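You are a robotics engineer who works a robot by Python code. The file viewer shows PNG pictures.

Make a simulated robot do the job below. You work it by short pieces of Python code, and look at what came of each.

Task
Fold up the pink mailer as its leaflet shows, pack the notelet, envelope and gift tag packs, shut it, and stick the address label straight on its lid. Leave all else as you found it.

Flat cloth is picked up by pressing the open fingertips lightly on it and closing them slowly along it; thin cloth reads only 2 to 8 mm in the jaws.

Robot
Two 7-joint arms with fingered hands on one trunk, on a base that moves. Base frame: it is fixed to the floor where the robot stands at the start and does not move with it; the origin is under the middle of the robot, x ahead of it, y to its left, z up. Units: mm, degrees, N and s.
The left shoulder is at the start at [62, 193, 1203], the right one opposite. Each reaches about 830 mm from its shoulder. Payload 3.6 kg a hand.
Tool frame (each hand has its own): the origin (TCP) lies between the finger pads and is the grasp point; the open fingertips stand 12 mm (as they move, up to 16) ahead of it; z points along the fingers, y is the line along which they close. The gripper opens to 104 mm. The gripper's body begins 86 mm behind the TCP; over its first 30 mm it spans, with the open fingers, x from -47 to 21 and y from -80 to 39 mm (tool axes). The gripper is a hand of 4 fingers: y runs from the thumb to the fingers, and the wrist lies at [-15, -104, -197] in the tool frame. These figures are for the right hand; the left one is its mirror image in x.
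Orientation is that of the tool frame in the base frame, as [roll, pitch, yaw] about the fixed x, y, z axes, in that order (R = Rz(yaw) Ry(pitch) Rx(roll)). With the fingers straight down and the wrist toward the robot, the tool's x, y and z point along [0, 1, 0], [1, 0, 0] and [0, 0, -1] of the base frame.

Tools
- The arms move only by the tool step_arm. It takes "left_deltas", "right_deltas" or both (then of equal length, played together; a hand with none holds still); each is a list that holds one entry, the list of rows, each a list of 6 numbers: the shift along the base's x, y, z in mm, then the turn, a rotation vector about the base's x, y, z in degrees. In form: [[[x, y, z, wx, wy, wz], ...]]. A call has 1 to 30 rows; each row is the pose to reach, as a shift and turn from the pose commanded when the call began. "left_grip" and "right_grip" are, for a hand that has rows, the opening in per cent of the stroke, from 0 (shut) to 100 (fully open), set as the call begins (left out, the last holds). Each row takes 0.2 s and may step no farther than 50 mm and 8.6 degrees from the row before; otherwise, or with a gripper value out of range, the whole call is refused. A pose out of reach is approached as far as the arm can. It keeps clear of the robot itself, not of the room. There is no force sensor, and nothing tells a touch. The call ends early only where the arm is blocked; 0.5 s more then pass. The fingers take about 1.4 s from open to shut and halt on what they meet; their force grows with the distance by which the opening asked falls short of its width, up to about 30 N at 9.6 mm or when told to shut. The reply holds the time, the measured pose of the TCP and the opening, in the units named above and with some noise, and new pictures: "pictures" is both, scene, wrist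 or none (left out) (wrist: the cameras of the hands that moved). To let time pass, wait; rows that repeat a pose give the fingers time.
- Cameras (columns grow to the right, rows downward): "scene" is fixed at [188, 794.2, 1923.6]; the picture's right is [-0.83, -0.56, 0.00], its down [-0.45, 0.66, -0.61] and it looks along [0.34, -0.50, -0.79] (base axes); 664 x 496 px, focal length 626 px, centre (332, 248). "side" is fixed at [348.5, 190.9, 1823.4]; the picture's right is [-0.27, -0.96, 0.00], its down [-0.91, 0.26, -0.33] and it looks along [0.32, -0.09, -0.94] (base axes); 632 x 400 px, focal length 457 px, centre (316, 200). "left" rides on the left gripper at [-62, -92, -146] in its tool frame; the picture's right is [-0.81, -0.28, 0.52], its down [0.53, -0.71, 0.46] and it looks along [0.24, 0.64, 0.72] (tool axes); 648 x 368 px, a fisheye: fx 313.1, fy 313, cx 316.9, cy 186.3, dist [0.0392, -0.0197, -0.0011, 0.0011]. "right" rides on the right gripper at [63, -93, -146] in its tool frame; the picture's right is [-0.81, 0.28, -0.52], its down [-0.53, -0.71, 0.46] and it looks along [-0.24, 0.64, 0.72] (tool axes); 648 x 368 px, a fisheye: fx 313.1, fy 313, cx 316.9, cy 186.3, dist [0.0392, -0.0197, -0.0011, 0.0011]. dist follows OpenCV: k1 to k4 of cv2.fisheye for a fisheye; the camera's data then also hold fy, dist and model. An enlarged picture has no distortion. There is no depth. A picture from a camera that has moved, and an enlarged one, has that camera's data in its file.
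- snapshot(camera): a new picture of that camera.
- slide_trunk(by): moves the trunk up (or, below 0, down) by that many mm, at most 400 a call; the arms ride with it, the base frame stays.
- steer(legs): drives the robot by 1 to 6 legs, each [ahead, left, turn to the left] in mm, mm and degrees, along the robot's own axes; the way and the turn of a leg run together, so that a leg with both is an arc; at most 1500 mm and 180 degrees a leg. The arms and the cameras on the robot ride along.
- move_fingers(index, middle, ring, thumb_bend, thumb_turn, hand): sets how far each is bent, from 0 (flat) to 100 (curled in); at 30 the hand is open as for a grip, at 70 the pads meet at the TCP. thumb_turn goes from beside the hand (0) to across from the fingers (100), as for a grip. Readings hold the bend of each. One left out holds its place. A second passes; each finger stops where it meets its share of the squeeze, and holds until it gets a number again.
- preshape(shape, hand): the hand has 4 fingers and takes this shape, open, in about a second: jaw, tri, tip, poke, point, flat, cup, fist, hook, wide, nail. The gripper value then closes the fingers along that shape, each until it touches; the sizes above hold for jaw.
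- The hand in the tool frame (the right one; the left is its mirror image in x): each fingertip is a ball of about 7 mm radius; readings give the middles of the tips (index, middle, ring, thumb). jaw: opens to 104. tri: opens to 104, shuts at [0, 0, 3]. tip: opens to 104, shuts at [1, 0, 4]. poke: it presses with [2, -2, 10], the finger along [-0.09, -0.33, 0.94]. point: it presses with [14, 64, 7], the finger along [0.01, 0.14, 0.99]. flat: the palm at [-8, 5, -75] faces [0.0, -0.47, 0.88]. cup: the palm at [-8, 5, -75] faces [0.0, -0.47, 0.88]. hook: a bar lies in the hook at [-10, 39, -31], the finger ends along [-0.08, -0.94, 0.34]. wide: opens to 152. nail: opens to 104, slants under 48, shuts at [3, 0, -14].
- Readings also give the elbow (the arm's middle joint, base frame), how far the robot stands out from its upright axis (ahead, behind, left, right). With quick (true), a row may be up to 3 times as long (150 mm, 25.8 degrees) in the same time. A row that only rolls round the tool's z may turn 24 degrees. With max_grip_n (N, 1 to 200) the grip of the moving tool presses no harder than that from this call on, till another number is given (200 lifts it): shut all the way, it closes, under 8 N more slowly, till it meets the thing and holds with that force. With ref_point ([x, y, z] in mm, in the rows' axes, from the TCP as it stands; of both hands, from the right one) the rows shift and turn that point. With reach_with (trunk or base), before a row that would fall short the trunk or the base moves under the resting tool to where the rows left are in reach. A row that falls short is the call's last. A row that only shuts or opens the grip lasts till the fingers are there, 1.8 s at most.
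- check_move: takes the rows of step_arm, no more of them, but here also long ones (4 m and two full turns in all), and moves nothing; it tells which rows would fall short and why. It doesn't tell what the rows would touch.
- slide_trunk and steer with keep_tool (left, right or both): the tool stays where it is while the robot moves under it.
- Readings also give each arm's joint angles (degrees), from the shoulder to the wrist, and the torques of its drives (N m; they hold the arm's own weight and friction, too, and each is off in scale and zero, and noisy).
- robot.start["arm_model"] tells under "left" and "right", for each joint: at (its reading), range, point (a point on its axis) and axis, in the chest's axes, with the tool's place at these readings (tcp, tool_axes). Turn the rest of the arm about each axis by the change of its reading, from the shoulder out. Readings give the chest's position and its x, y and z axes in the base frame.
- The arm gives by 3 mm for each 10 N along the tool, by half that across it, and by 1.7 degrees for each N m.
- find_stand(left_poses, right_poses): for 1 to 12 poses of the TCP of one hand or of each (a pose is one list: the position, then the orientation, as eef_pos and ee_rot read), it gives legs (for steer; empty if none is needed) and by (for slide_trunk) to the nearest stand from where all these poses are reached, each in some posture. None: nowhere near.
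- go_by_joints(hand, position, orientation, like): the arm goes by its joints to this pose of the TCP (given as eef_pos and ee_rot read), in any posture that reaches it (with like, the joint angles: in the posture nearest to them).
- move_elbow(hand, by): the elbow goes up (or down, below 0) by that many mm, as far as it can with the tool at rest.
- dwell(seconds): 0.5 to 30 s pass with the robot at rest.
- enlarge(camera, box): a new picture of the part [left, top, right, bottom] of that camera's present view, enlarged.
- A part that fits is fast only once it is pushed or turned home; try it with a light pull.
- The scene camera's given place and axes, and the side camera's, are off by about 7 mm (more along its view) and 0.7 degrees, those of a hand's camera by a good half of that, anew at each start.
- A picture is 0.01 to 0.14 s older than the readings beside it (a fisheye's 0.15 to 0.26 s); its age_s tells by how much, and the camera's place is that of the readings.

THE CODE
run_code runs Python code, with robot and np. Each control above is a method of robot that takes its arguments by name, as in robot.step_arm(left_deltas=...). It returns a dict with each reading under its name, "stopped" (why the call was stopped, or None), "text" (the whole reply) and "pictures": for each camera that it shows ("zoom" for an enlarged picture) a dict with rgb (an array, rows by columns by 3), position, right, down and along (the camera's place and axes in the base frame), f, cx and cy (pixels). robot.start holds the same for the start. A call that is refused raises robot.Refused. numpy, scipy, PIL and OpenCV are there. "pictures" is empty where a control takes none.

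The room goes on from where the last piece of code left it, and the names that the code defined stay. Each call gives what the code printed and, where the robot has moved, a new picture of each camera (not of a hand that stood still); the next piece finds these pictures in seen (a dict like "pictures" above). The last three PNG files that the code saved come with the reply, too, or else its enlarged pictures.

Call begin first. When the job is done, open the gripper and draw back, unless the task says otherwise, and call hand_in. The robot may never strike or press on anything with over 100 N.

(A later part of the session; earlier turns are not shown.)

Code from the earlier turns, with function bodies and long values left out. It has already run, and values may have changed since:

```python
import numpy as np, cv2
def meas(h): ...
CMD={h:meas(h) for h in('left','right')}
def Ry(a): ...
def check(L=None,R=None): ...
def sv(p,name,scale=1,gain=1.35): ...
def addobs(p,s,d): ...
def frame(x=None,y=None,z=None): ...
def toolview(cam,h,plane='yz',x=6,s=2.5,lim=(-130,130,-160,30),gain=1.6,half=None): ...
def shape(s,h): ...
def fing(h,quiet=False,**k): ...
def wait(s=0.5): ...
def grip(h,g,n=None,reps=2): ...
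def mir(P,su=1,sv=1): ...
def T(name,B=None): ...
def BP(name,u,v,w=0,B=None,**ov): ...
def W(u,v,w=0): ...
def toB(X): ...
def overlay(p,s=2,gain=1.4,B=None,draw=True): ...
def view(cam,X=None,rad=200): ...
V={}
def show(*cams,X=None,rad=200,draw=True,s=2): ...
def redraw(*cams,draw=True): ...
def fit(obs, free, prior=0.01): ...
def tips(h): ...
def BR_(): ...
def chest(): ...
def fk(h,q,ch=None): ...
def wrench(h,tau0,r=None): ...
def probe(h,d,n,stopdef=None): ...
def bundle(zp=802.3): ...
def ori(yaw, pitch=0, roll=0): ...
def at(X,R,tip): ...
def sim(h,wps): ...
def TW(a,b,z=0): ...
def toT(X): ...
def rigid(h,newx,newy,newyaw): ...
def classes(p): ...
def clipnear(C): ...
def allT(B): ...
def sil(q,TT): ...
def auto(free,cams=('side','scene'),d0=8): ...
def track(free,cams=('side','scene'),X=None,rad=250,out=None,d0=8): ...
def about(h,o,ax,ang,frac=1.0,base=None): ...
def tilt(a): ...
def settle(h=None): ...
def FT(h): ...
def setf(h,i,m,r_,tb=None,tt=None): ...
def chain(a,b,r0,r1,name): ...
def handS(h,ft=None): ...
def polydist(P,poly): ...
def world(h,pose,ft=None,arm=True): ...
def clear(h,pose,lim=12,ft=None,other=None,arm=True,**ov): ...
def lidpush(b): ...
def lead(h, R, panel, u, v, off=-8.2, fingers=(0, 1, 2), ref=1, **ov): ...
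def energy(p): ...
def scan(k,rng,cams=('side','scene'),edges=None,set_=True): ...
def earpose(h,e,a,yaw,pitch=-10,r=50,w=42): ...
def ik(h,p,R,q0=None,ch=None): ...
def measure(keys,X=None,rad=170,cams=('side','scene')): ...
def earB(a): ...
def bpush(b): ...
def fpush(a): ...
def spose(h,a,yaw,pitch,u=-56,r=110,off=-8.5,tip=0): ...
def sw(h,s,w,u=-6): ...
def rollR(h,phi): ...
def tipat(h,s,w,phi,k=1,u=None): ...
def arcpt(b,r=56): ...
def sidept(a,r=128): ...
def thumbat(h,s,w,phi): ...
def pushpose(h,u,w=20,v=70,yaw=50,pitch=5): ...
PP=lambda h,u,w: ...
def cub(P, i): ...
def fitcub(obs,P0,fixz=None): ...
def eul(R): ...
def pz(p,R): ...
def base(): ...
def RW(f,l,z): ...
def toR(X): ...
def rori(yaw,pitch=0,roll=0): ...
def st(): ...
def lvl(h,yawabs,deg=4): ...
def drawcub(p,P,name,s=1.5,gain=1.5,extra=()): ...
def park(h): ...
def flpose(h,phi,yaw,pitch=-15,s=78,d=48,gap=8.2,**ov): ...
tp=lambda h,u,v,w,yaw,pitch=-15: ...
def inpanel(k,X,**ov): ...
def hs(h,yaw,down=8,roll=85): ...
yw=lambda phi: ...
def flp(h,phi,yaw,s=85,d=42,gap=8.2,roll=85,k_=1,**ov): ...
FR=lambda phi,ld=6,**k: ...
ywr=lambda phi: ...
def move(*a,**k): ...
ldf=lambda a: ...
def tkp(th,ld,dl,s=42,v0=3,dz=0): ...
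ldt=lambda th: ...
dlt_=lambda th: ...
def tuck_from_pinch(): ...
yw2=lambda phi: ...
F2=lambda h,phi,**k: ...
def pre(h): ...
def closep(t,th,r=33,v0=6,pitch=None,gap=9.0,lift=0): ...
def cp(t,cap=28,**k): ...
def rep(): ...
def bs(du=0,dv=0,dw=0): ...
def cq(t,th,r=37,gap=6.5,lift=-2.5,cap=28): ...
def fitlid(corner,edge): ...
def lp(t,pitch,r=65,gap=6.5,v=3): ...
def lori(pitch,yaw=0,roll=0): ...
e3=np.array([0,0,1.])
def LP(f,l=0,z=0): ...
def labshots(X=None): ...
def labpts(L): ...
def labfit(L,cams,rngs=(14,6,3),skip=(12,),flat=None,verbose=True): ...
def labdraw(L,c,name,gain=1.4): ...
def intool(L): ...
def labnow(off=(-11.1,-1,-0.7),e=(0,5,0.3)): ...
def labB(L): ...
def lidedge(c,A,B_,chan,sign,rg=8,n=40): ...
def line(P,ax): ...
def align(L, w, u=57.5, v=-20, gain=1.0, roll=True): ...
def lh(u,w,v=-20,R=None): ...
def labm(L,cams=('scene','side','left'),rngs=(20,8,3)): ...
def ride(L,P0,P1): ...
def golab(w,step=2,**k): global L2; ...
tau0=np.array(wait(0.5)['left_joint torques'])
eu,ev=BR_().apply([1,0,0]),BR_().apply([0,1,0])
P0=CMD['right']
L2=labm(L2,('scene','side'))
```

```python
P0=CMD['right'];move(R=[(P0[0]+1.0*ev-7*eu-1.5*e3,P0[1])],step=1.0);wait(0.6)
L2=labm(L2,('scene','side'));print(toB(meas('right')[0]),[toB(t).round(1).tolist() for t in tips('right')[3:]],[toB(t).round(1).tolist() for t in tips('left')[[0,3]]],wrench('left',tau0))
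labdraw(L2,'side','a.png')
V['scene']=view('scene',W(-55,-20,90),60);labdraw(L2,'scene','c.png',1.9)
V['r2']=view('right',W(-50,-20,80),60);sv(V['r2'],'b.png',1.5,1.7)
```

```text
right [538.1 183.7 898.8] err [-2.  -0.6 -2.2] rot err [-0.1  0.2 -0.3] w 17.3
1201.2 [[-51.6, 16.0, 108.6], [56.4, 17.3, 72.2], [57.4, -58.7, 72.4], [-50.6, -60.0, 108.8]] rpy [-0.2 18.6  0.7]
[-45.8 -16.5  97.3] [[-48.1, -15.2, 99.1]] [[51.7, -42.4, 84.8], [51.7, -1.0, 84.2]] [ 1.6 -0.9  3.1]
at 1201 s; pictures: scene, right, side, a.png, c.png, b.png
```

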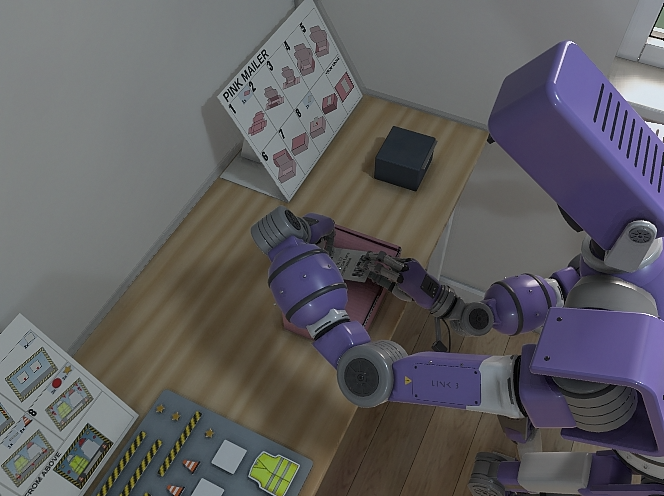

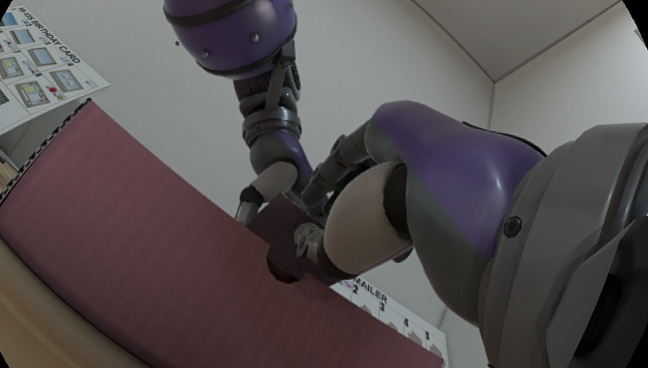

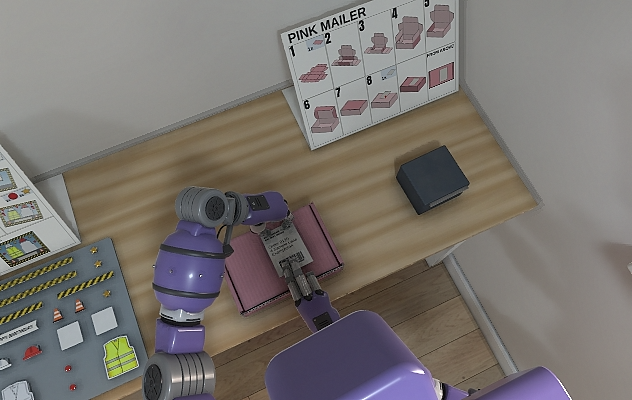

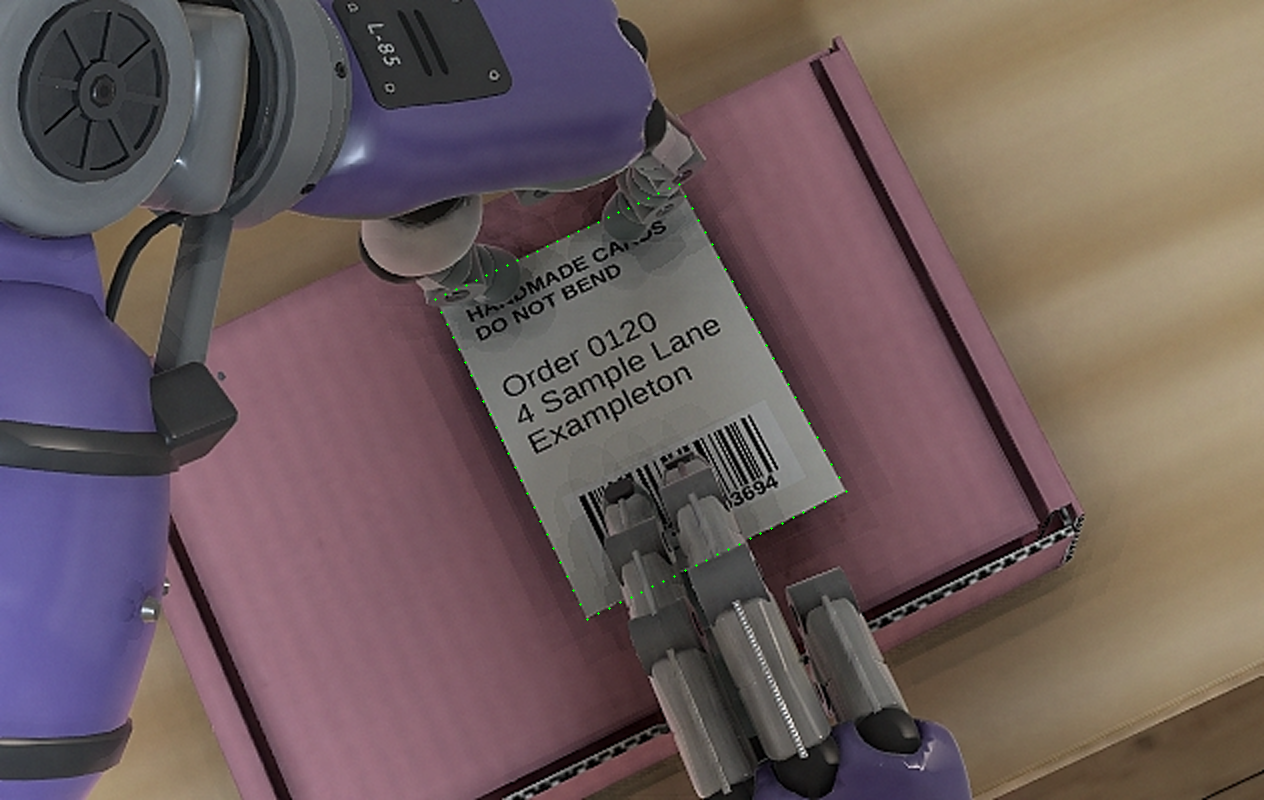

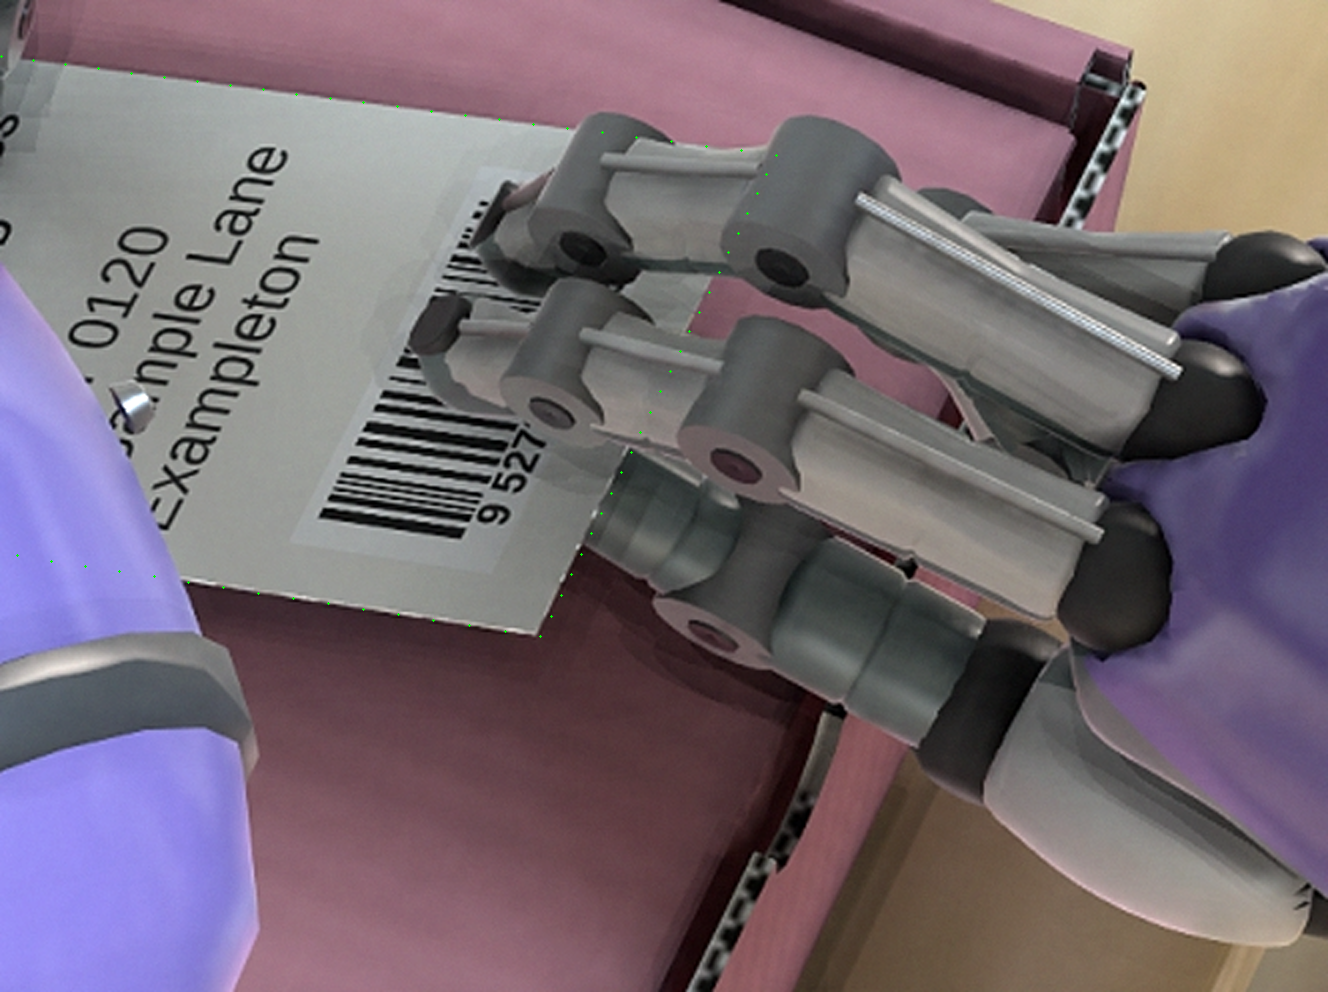

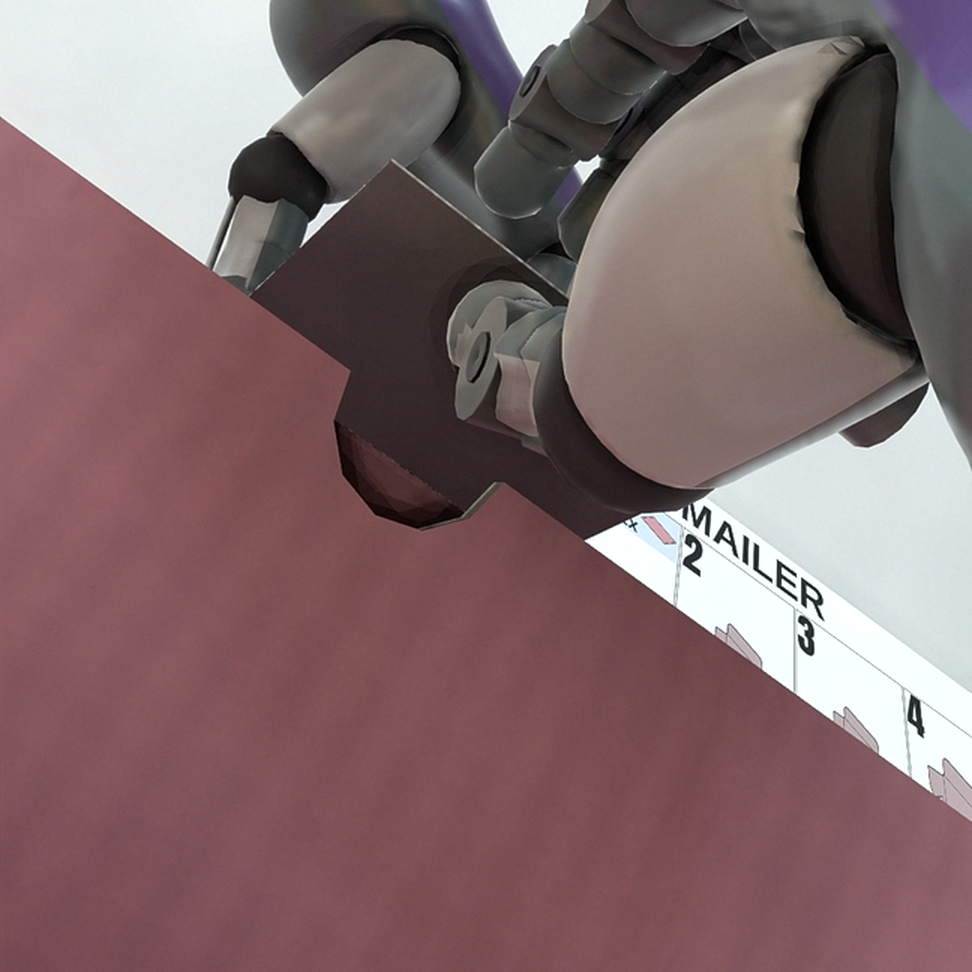

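```python
Rl=ori(-90.5,-0.8,-6)
move(L=[lh(52.5,80.0,v=-21.5)],step=0.6,ang=0.4,quiet=True);wait(0.5)
for du,dw in ((-5,-1.5),(-5,-1.0)):
    P0=CMD['right'];move(R=[(P0[0]+du*eu+dw*e3,P0[1])],step=1.0,quiet=True);wait(0.5)
    L2=labm(L2,('scene','side'),rngs=(30,12,6,3));print('  ',toB(meas('right')[0]),[toB(t).round(1).tolist() for t in tips('right')[3:]],[toB(t).round(1).tolist() for t in tips('left')[[0,3]]],wrench('left',tau0))
labdraw(L2,'side','a.png')
V['scene']=view('scene',W(-55,-20,90),60);labdraw(L2,'scene','c.png',1.9)
V['left']=view('left',W(0,-20,80),100);labdraw(L2,'left','b.png')
```

```text
1204.9 [[-52.7, 16.8, 105.4], [56.3, 17.6, 72.0], [56.9, -58.4, 72.2], [-52.1, -59.2, 105.6]] rpy [-0.2 17.   0.4]
   [-49.8 -14.6  94.8] [[-52.0, -13.4, 96.6]] [[51.7, -44.2, 83.2], [52.3, -1.0, 83.3]] [ 1.6 -1.6  4. ]
1206.8 [[-53.3, 17.0, 103.4], [56.3, 17.7, 72.1], [56.8, -58.3, 72.2], [-52.8, -59.0, 103.5]] rpy [-0.1 15.9  0.3]
   [-56.1 -14.8  95.1] [[-58.3, -13.5, 96.9]] [[51.7, -44.2, 83.0], [52.3, -1.0, 83.1]] [ 1.5 -1.7  3.8]
at 1207 s; pictures: scene, right, side, a.png, c.png, b.png
```

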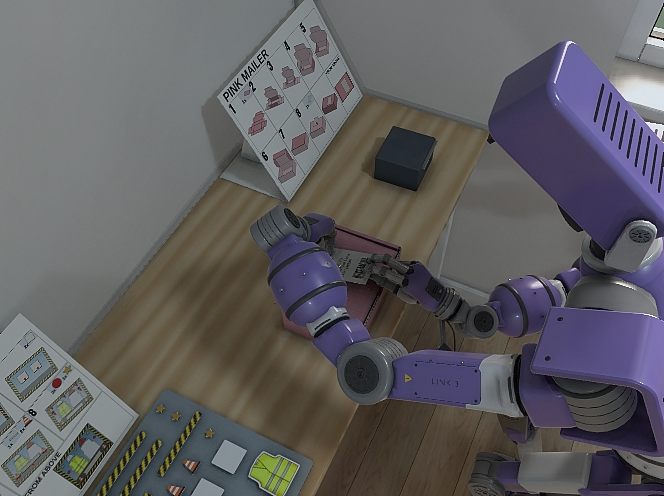

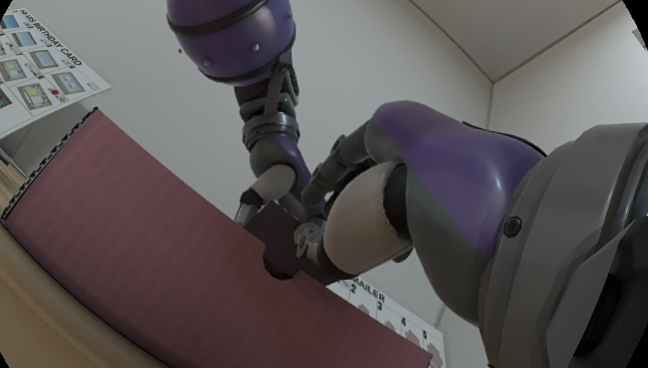

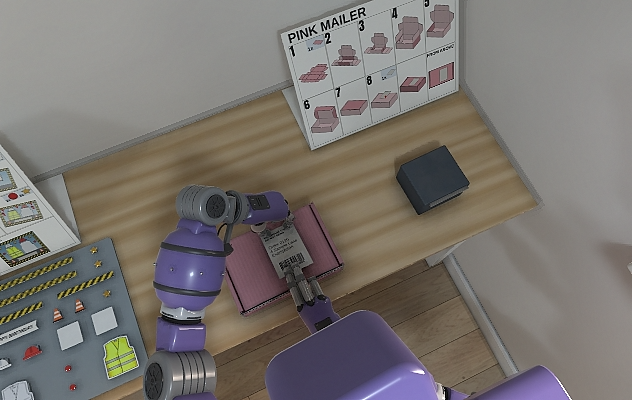

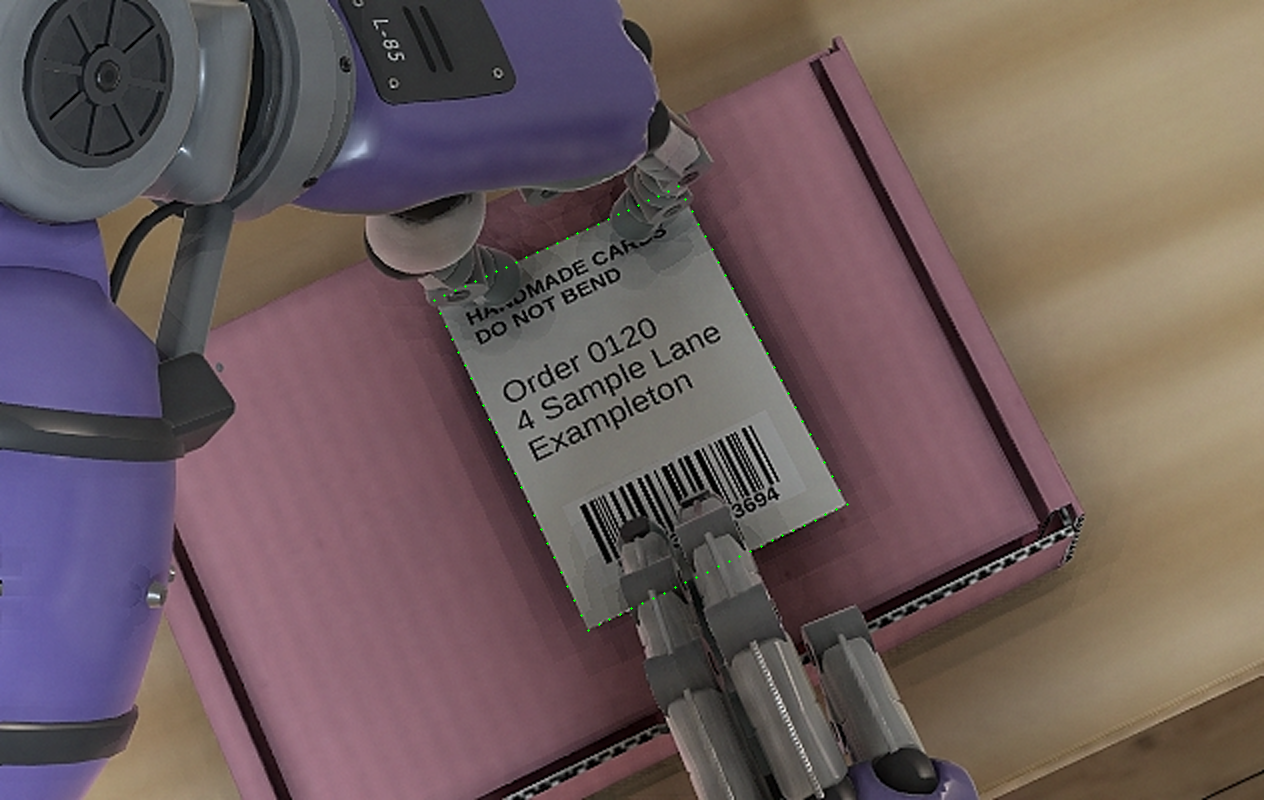

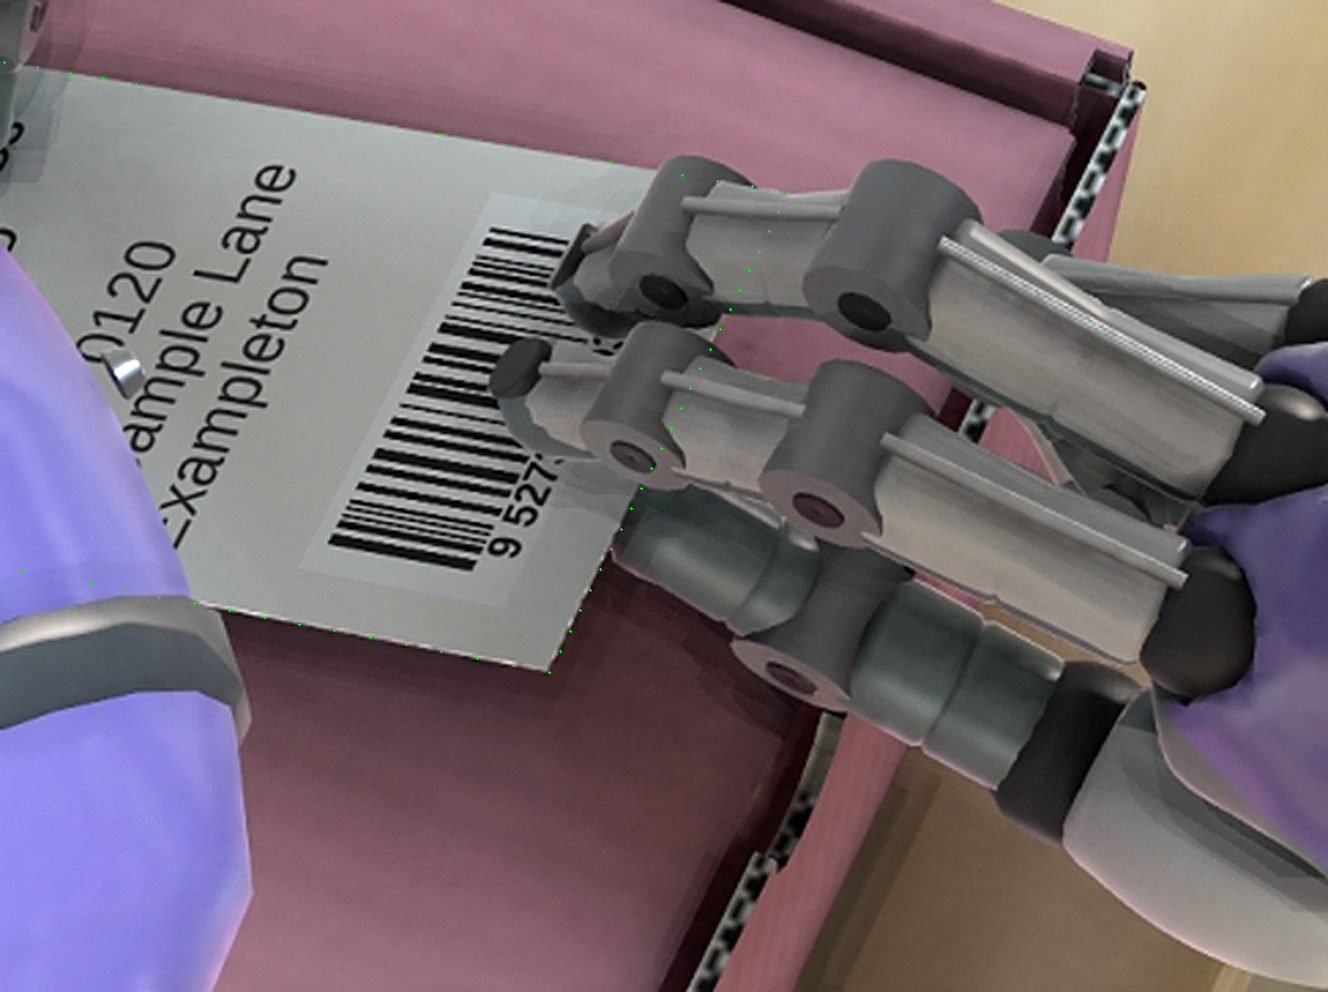

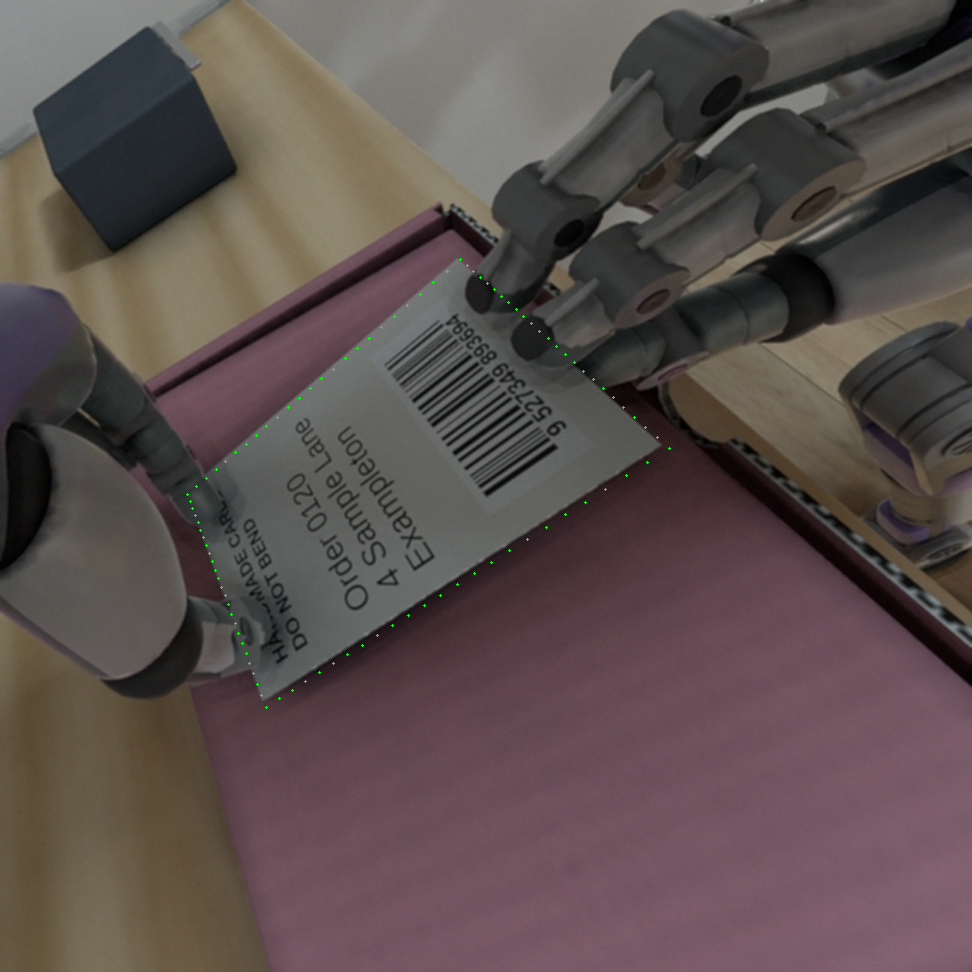

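```python
P0=CMD['right'];move(R=[(P0[0]-9*eu-1*e3,P0[1])],step=1.0,quiet=True);wait(0.8)
Lf=(W(-57.5,-20.6,70.5),BR_()*Ry(-1))
L2=labm(Lf,('scene','side'),rngs=(20,10,6,3));print('  ',toB(meas('right')[0]),[toB(t).round(1).tolist() for t in tips('left')[[0,3]]],wrench('left',tau0))
labdraw(L2,'side','a.png')
V['scene']=view('scene',W(-55,-20,90),60);labdraw(L2,'scene','c.png',1.9)
V['left']=view('left',W(0,-20,80),100);labdraw(L2,'left','b.png')
```

```text
1210.1 [[-57.8, 17.0, 69.2], [56.2, 17.7, 71.9], [56.6, -58.3, 71.8], [-57.4, -59.0, 69.1]] rpy [ 0.1 -1.4  0.3]
   [-65.2 -16.1  93.4] [[52.1, -45.2, 80.7], [52.3, 1.6, 81.3]] [-0.   0.3  1.6]
at 1210 s; pictures: scene, right, side, a.png, c.png, b.png
```

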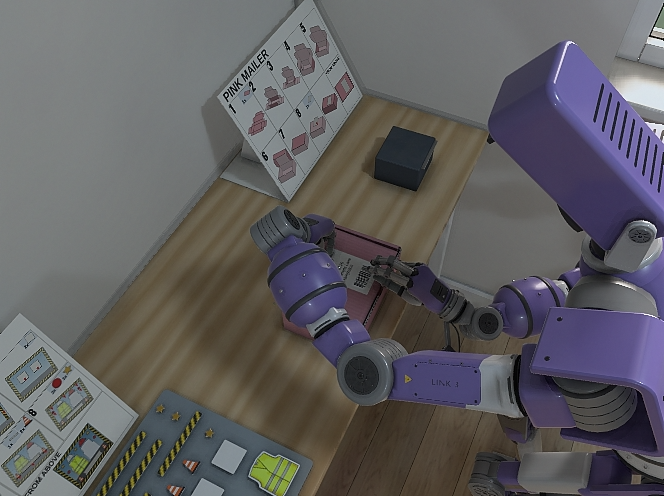

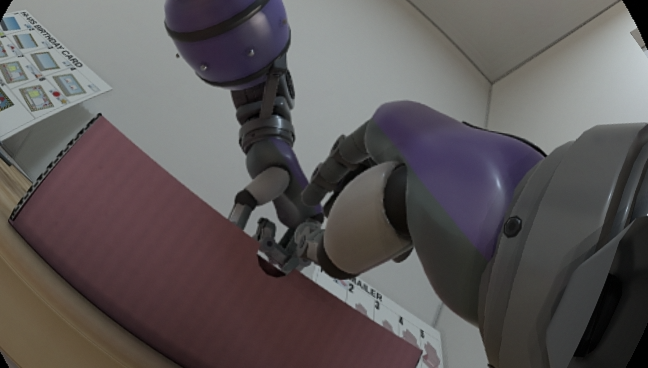

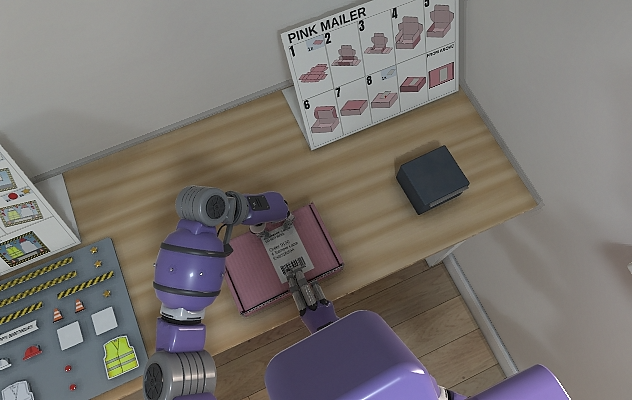

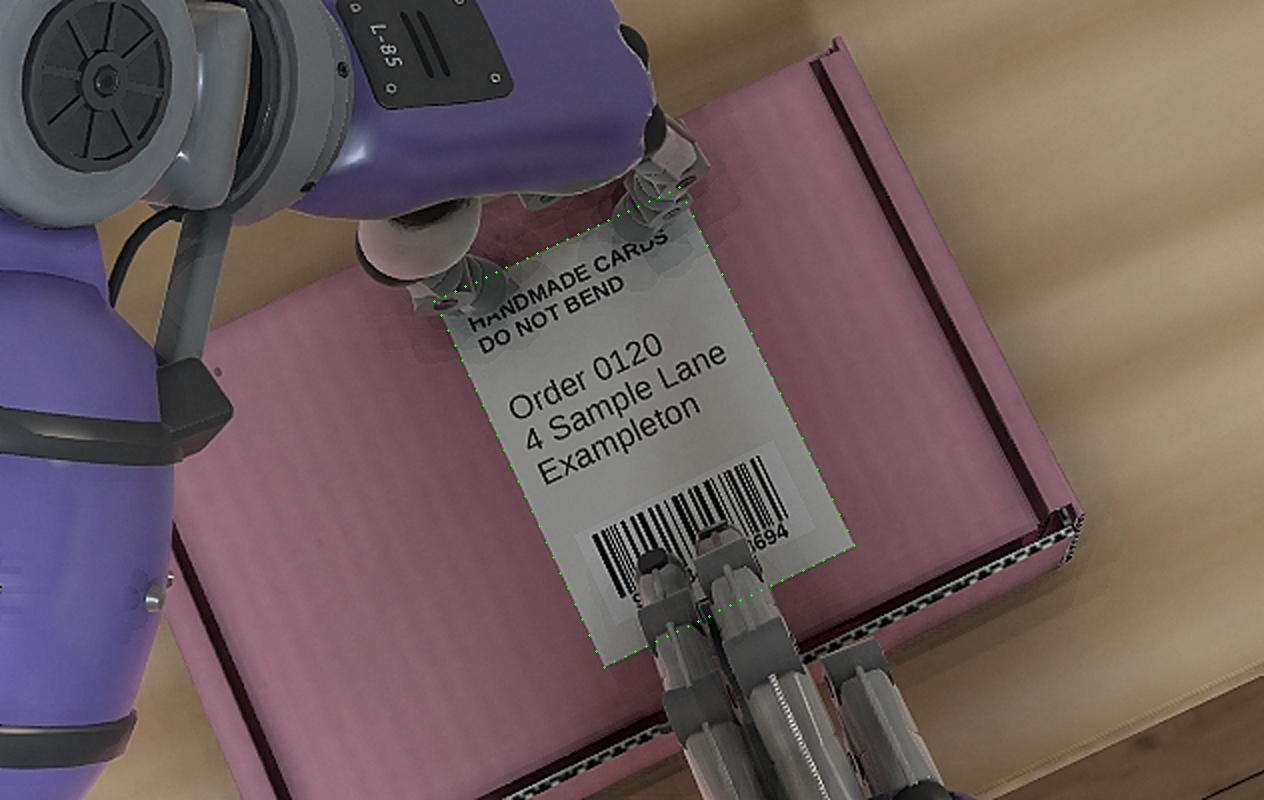

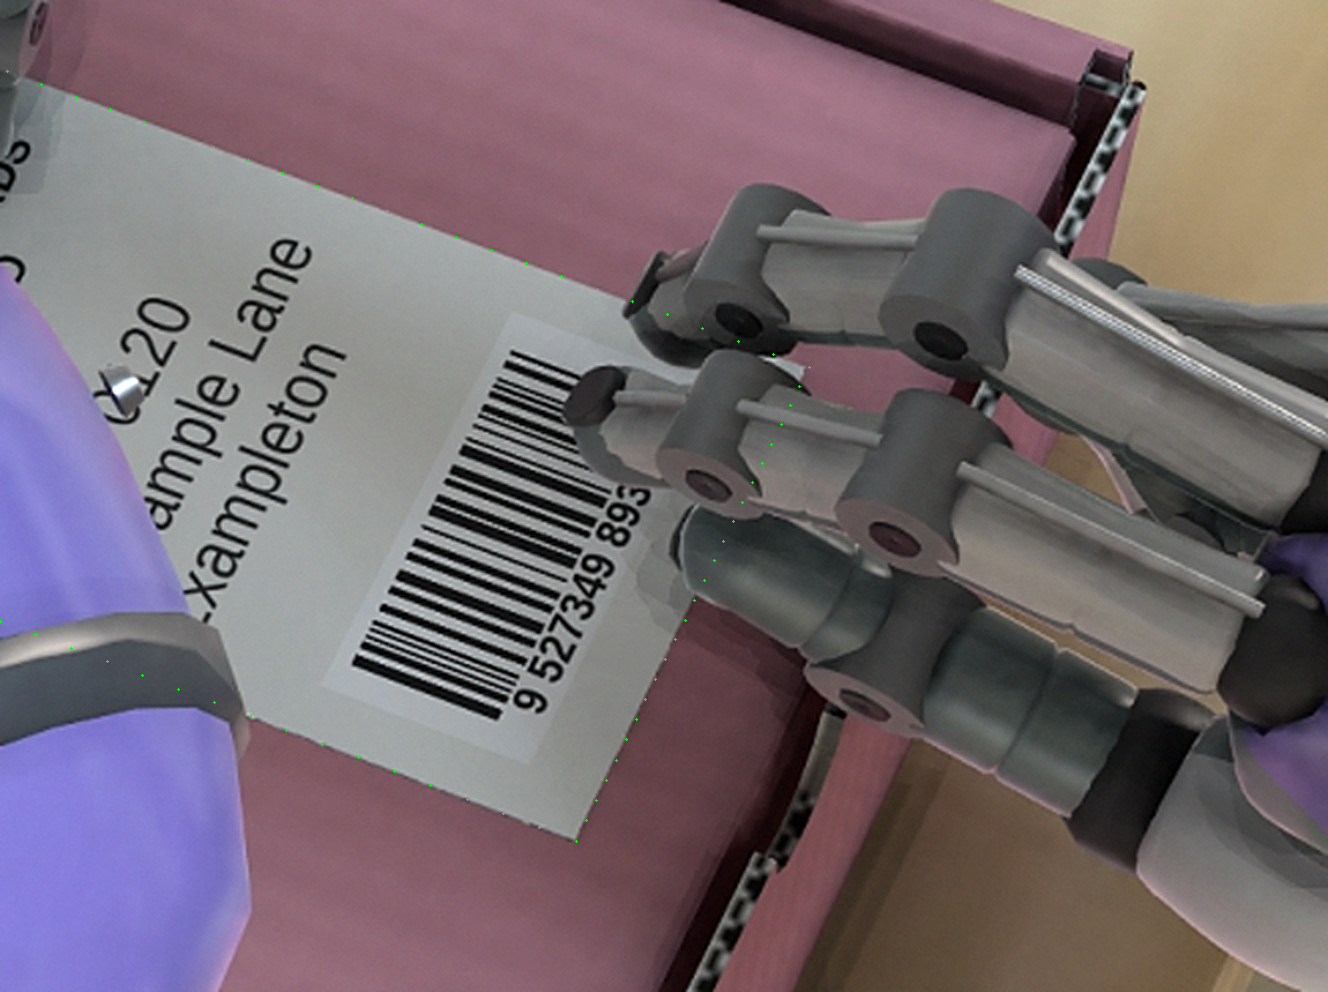

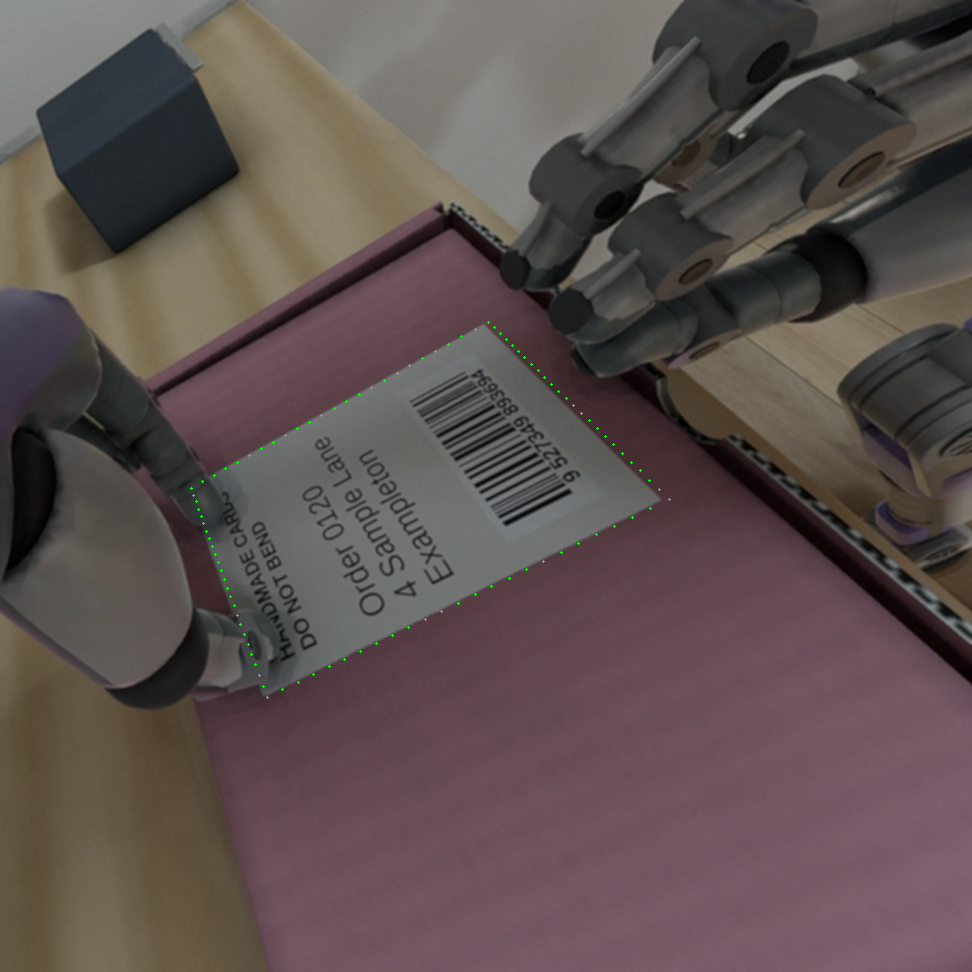

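```python
P0=CMD['right'];move(R=[(P0[0]-25*eu+8*e3,P0[1])],step=5)
wr=[(W(-115,-60,130),ori(0,-78)),(W(-110,-200,150),ori(0,-75))];check(R=wr)
move(R=wr,step=15);st()
for w in (78.5,77,75.5):
    move(L=[lh(52.5,w,v=-21.5)],step=0.8,quiet=True);wait(0.5)
    print(w,[toB(t).round(1).tolist() for t in tips('left')[[0,3]]],'F',wrench('left',tau0))
wait(1.5)
move(L=[lh(52.5,95,v=-21.5)],step=2,quiet=True);wait(0.5)
L2=labm(L2,('scene','side'));labdraw(L2,'side','a.png')
```

```text
right [494.7 176.1 903.1] err [-2.1 -0.6 -2.4] rot err [-0.1  0.2 -0.3] w 16.7
every row is in reach
right fingertips at the last pose, as now bent (base frame): [[516.0, 0.0, 980.0], [519.0, -16.0, 980.0], [445.0, -43.0, 963.0], [503.0, -7.0, 952.0]]
right [502.6  -7.8 950.7] err [-3.8  0.4 -0.8] rot err [ 0.  -0.2  0.2] w 16.7
base T [ 91. 112.] [73.6, 124.3, 8.3] chest [  53.    1. 1169.] pitch 28.9 out [652.0, 260.0, 316.0, 484.0] travel [-392.0, 144.0] 
   left tcp T [658. 100. 886.] elbow T [ 442.  348. 1025.]
   right tcp T [496. -81. 951.] elbow T [  71. -298.  950.]
78.5 [[50.7, -45.0, 80.2], [51.6, 4.0, 80.5]] F [0.3 0.4 3.3]
77 [[51.2, -43.5, 80.4], [52.0, 4.1, 80.7]] F [0.8 0.4 4.2]
75.5 [[51.0, -43.7, 80.1], [52.4, 4.9, 80.0]] F [1.1 0.2 5.7]
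1222.9 [[-57.8, 17.0, 69.2], [56.2, 17.7, 71.9], [56.7, -58.3, 71.7], [-57.3, -59.0, 69.0]] rpy [ 0.1 -1.4  0.4]
at 1223 s; pictures: scene, right, left, side, a.png
```

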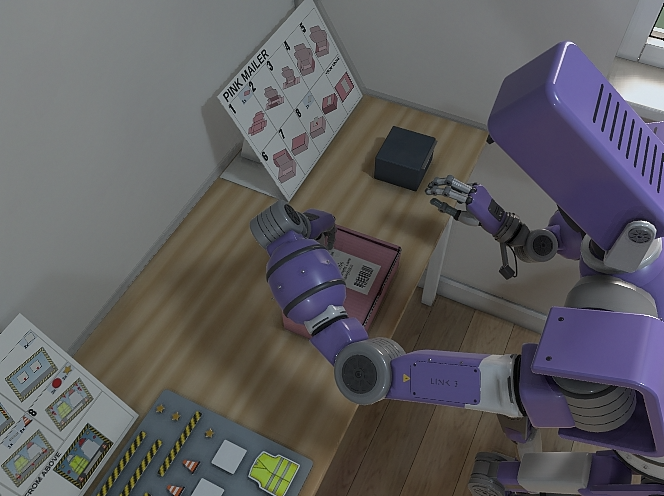

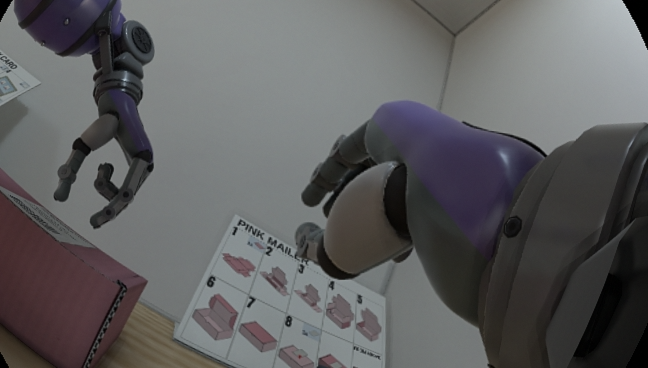

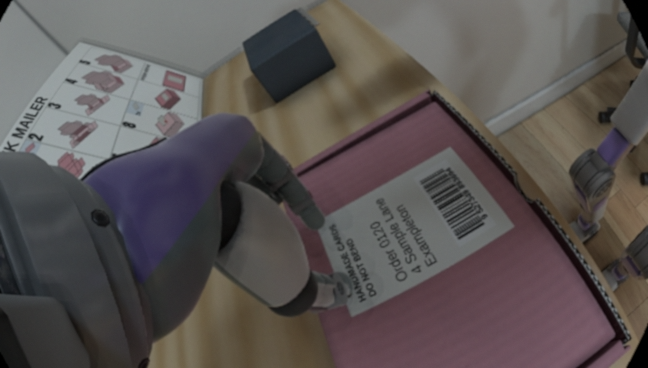

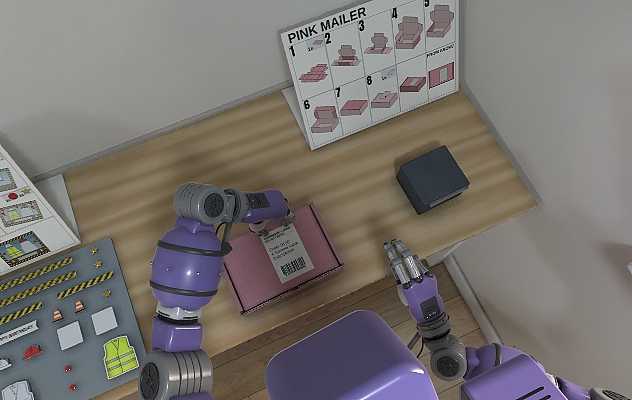

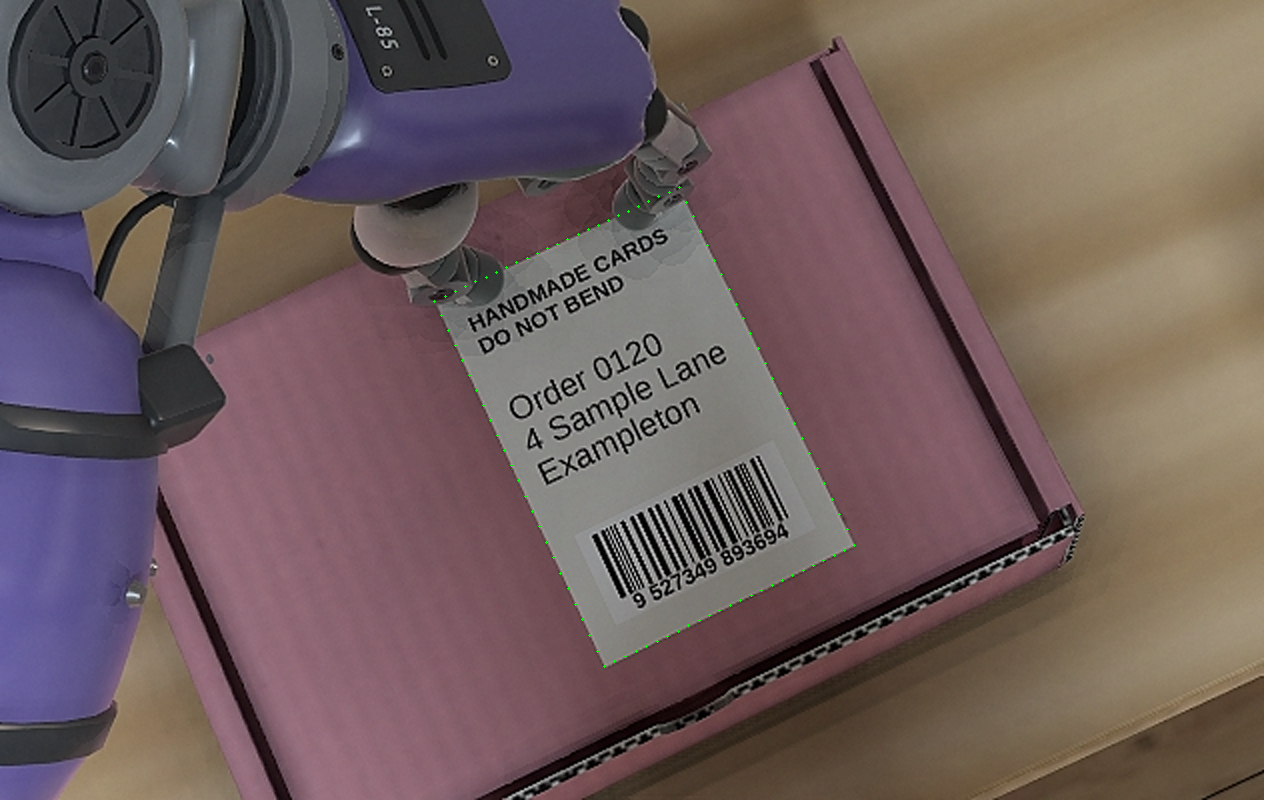

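```python
surf=lambda u:70.5+u*2.7/114
def pressat(u,v=-21.5,Fmax=9.5,hold=1.5,maxd=10):
    wc=surf(u)+9.5
    move(L=[lh(u,wc+12,v=v)],step=12,quiet=True);move(L=[lh(u,wc+3,v=v)],step=3,quiet=True)
    t0=np.array(wait(0.5)['left_joint torques']);d=2
    while True:
        move(L=[lh(u,wc-d,v=v)],step=1.5,quiet=True);wait(0.5);F=wrench('left',t0)
        if F[2]>Fmax or d>=maxd: break
        d+=2
    wait(hold);print(u,v,'depth',d,'F',wrench('left',t0),[toB(t).round(1).tolist() for t in tips('left')[[0,3]]])
    move(L=[lh(u,wc+12,v=v)],step=3,quiet=True)
check(L=[lh(0,90),lh(-46,90)]);clear('left',lh(-46,78),other=meas('right'),lim=25)
pressat(0)
L2=labm(L2,('scene','side'));labdraw(L2,'side','a.png')
V['r2']=view('right',W(0,-20,72),80);sv(V['r2'],'b.png',1.5,1.7)
```

```text
every row is in reach
left fingertips at the last pose, as now bent (base frame): [[541.0, 157.0, 892.0], [549.0, 188.0, 942.0], [566.0, 193.0, 948.0], [532.0, 205.0, 892.0]]
lid:thumb3 1 | lid:index3 1 | lid:index2 13 | lid:thumb2 19 | tuck:thumb3 19 | tuck:index3 20 | F:thumb3 24 | F:index3 24
0 -21.5 depth 8 F [-2.1 -0.8 11.2] [[-1.2, -45.7, 80.7], [-0.3, 3.6, 81.2]]
1234.7 [[-57.7, 16.9, 69.1], [56.2, 17.9, 72.5], [56.9, -58.1, 72.0], [-57.1, -59.1, 68.7]] rpy [ 0.3 -1.7  0.5]
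at 1235 s; pictures: scene, left, side, a.png, b.png
```

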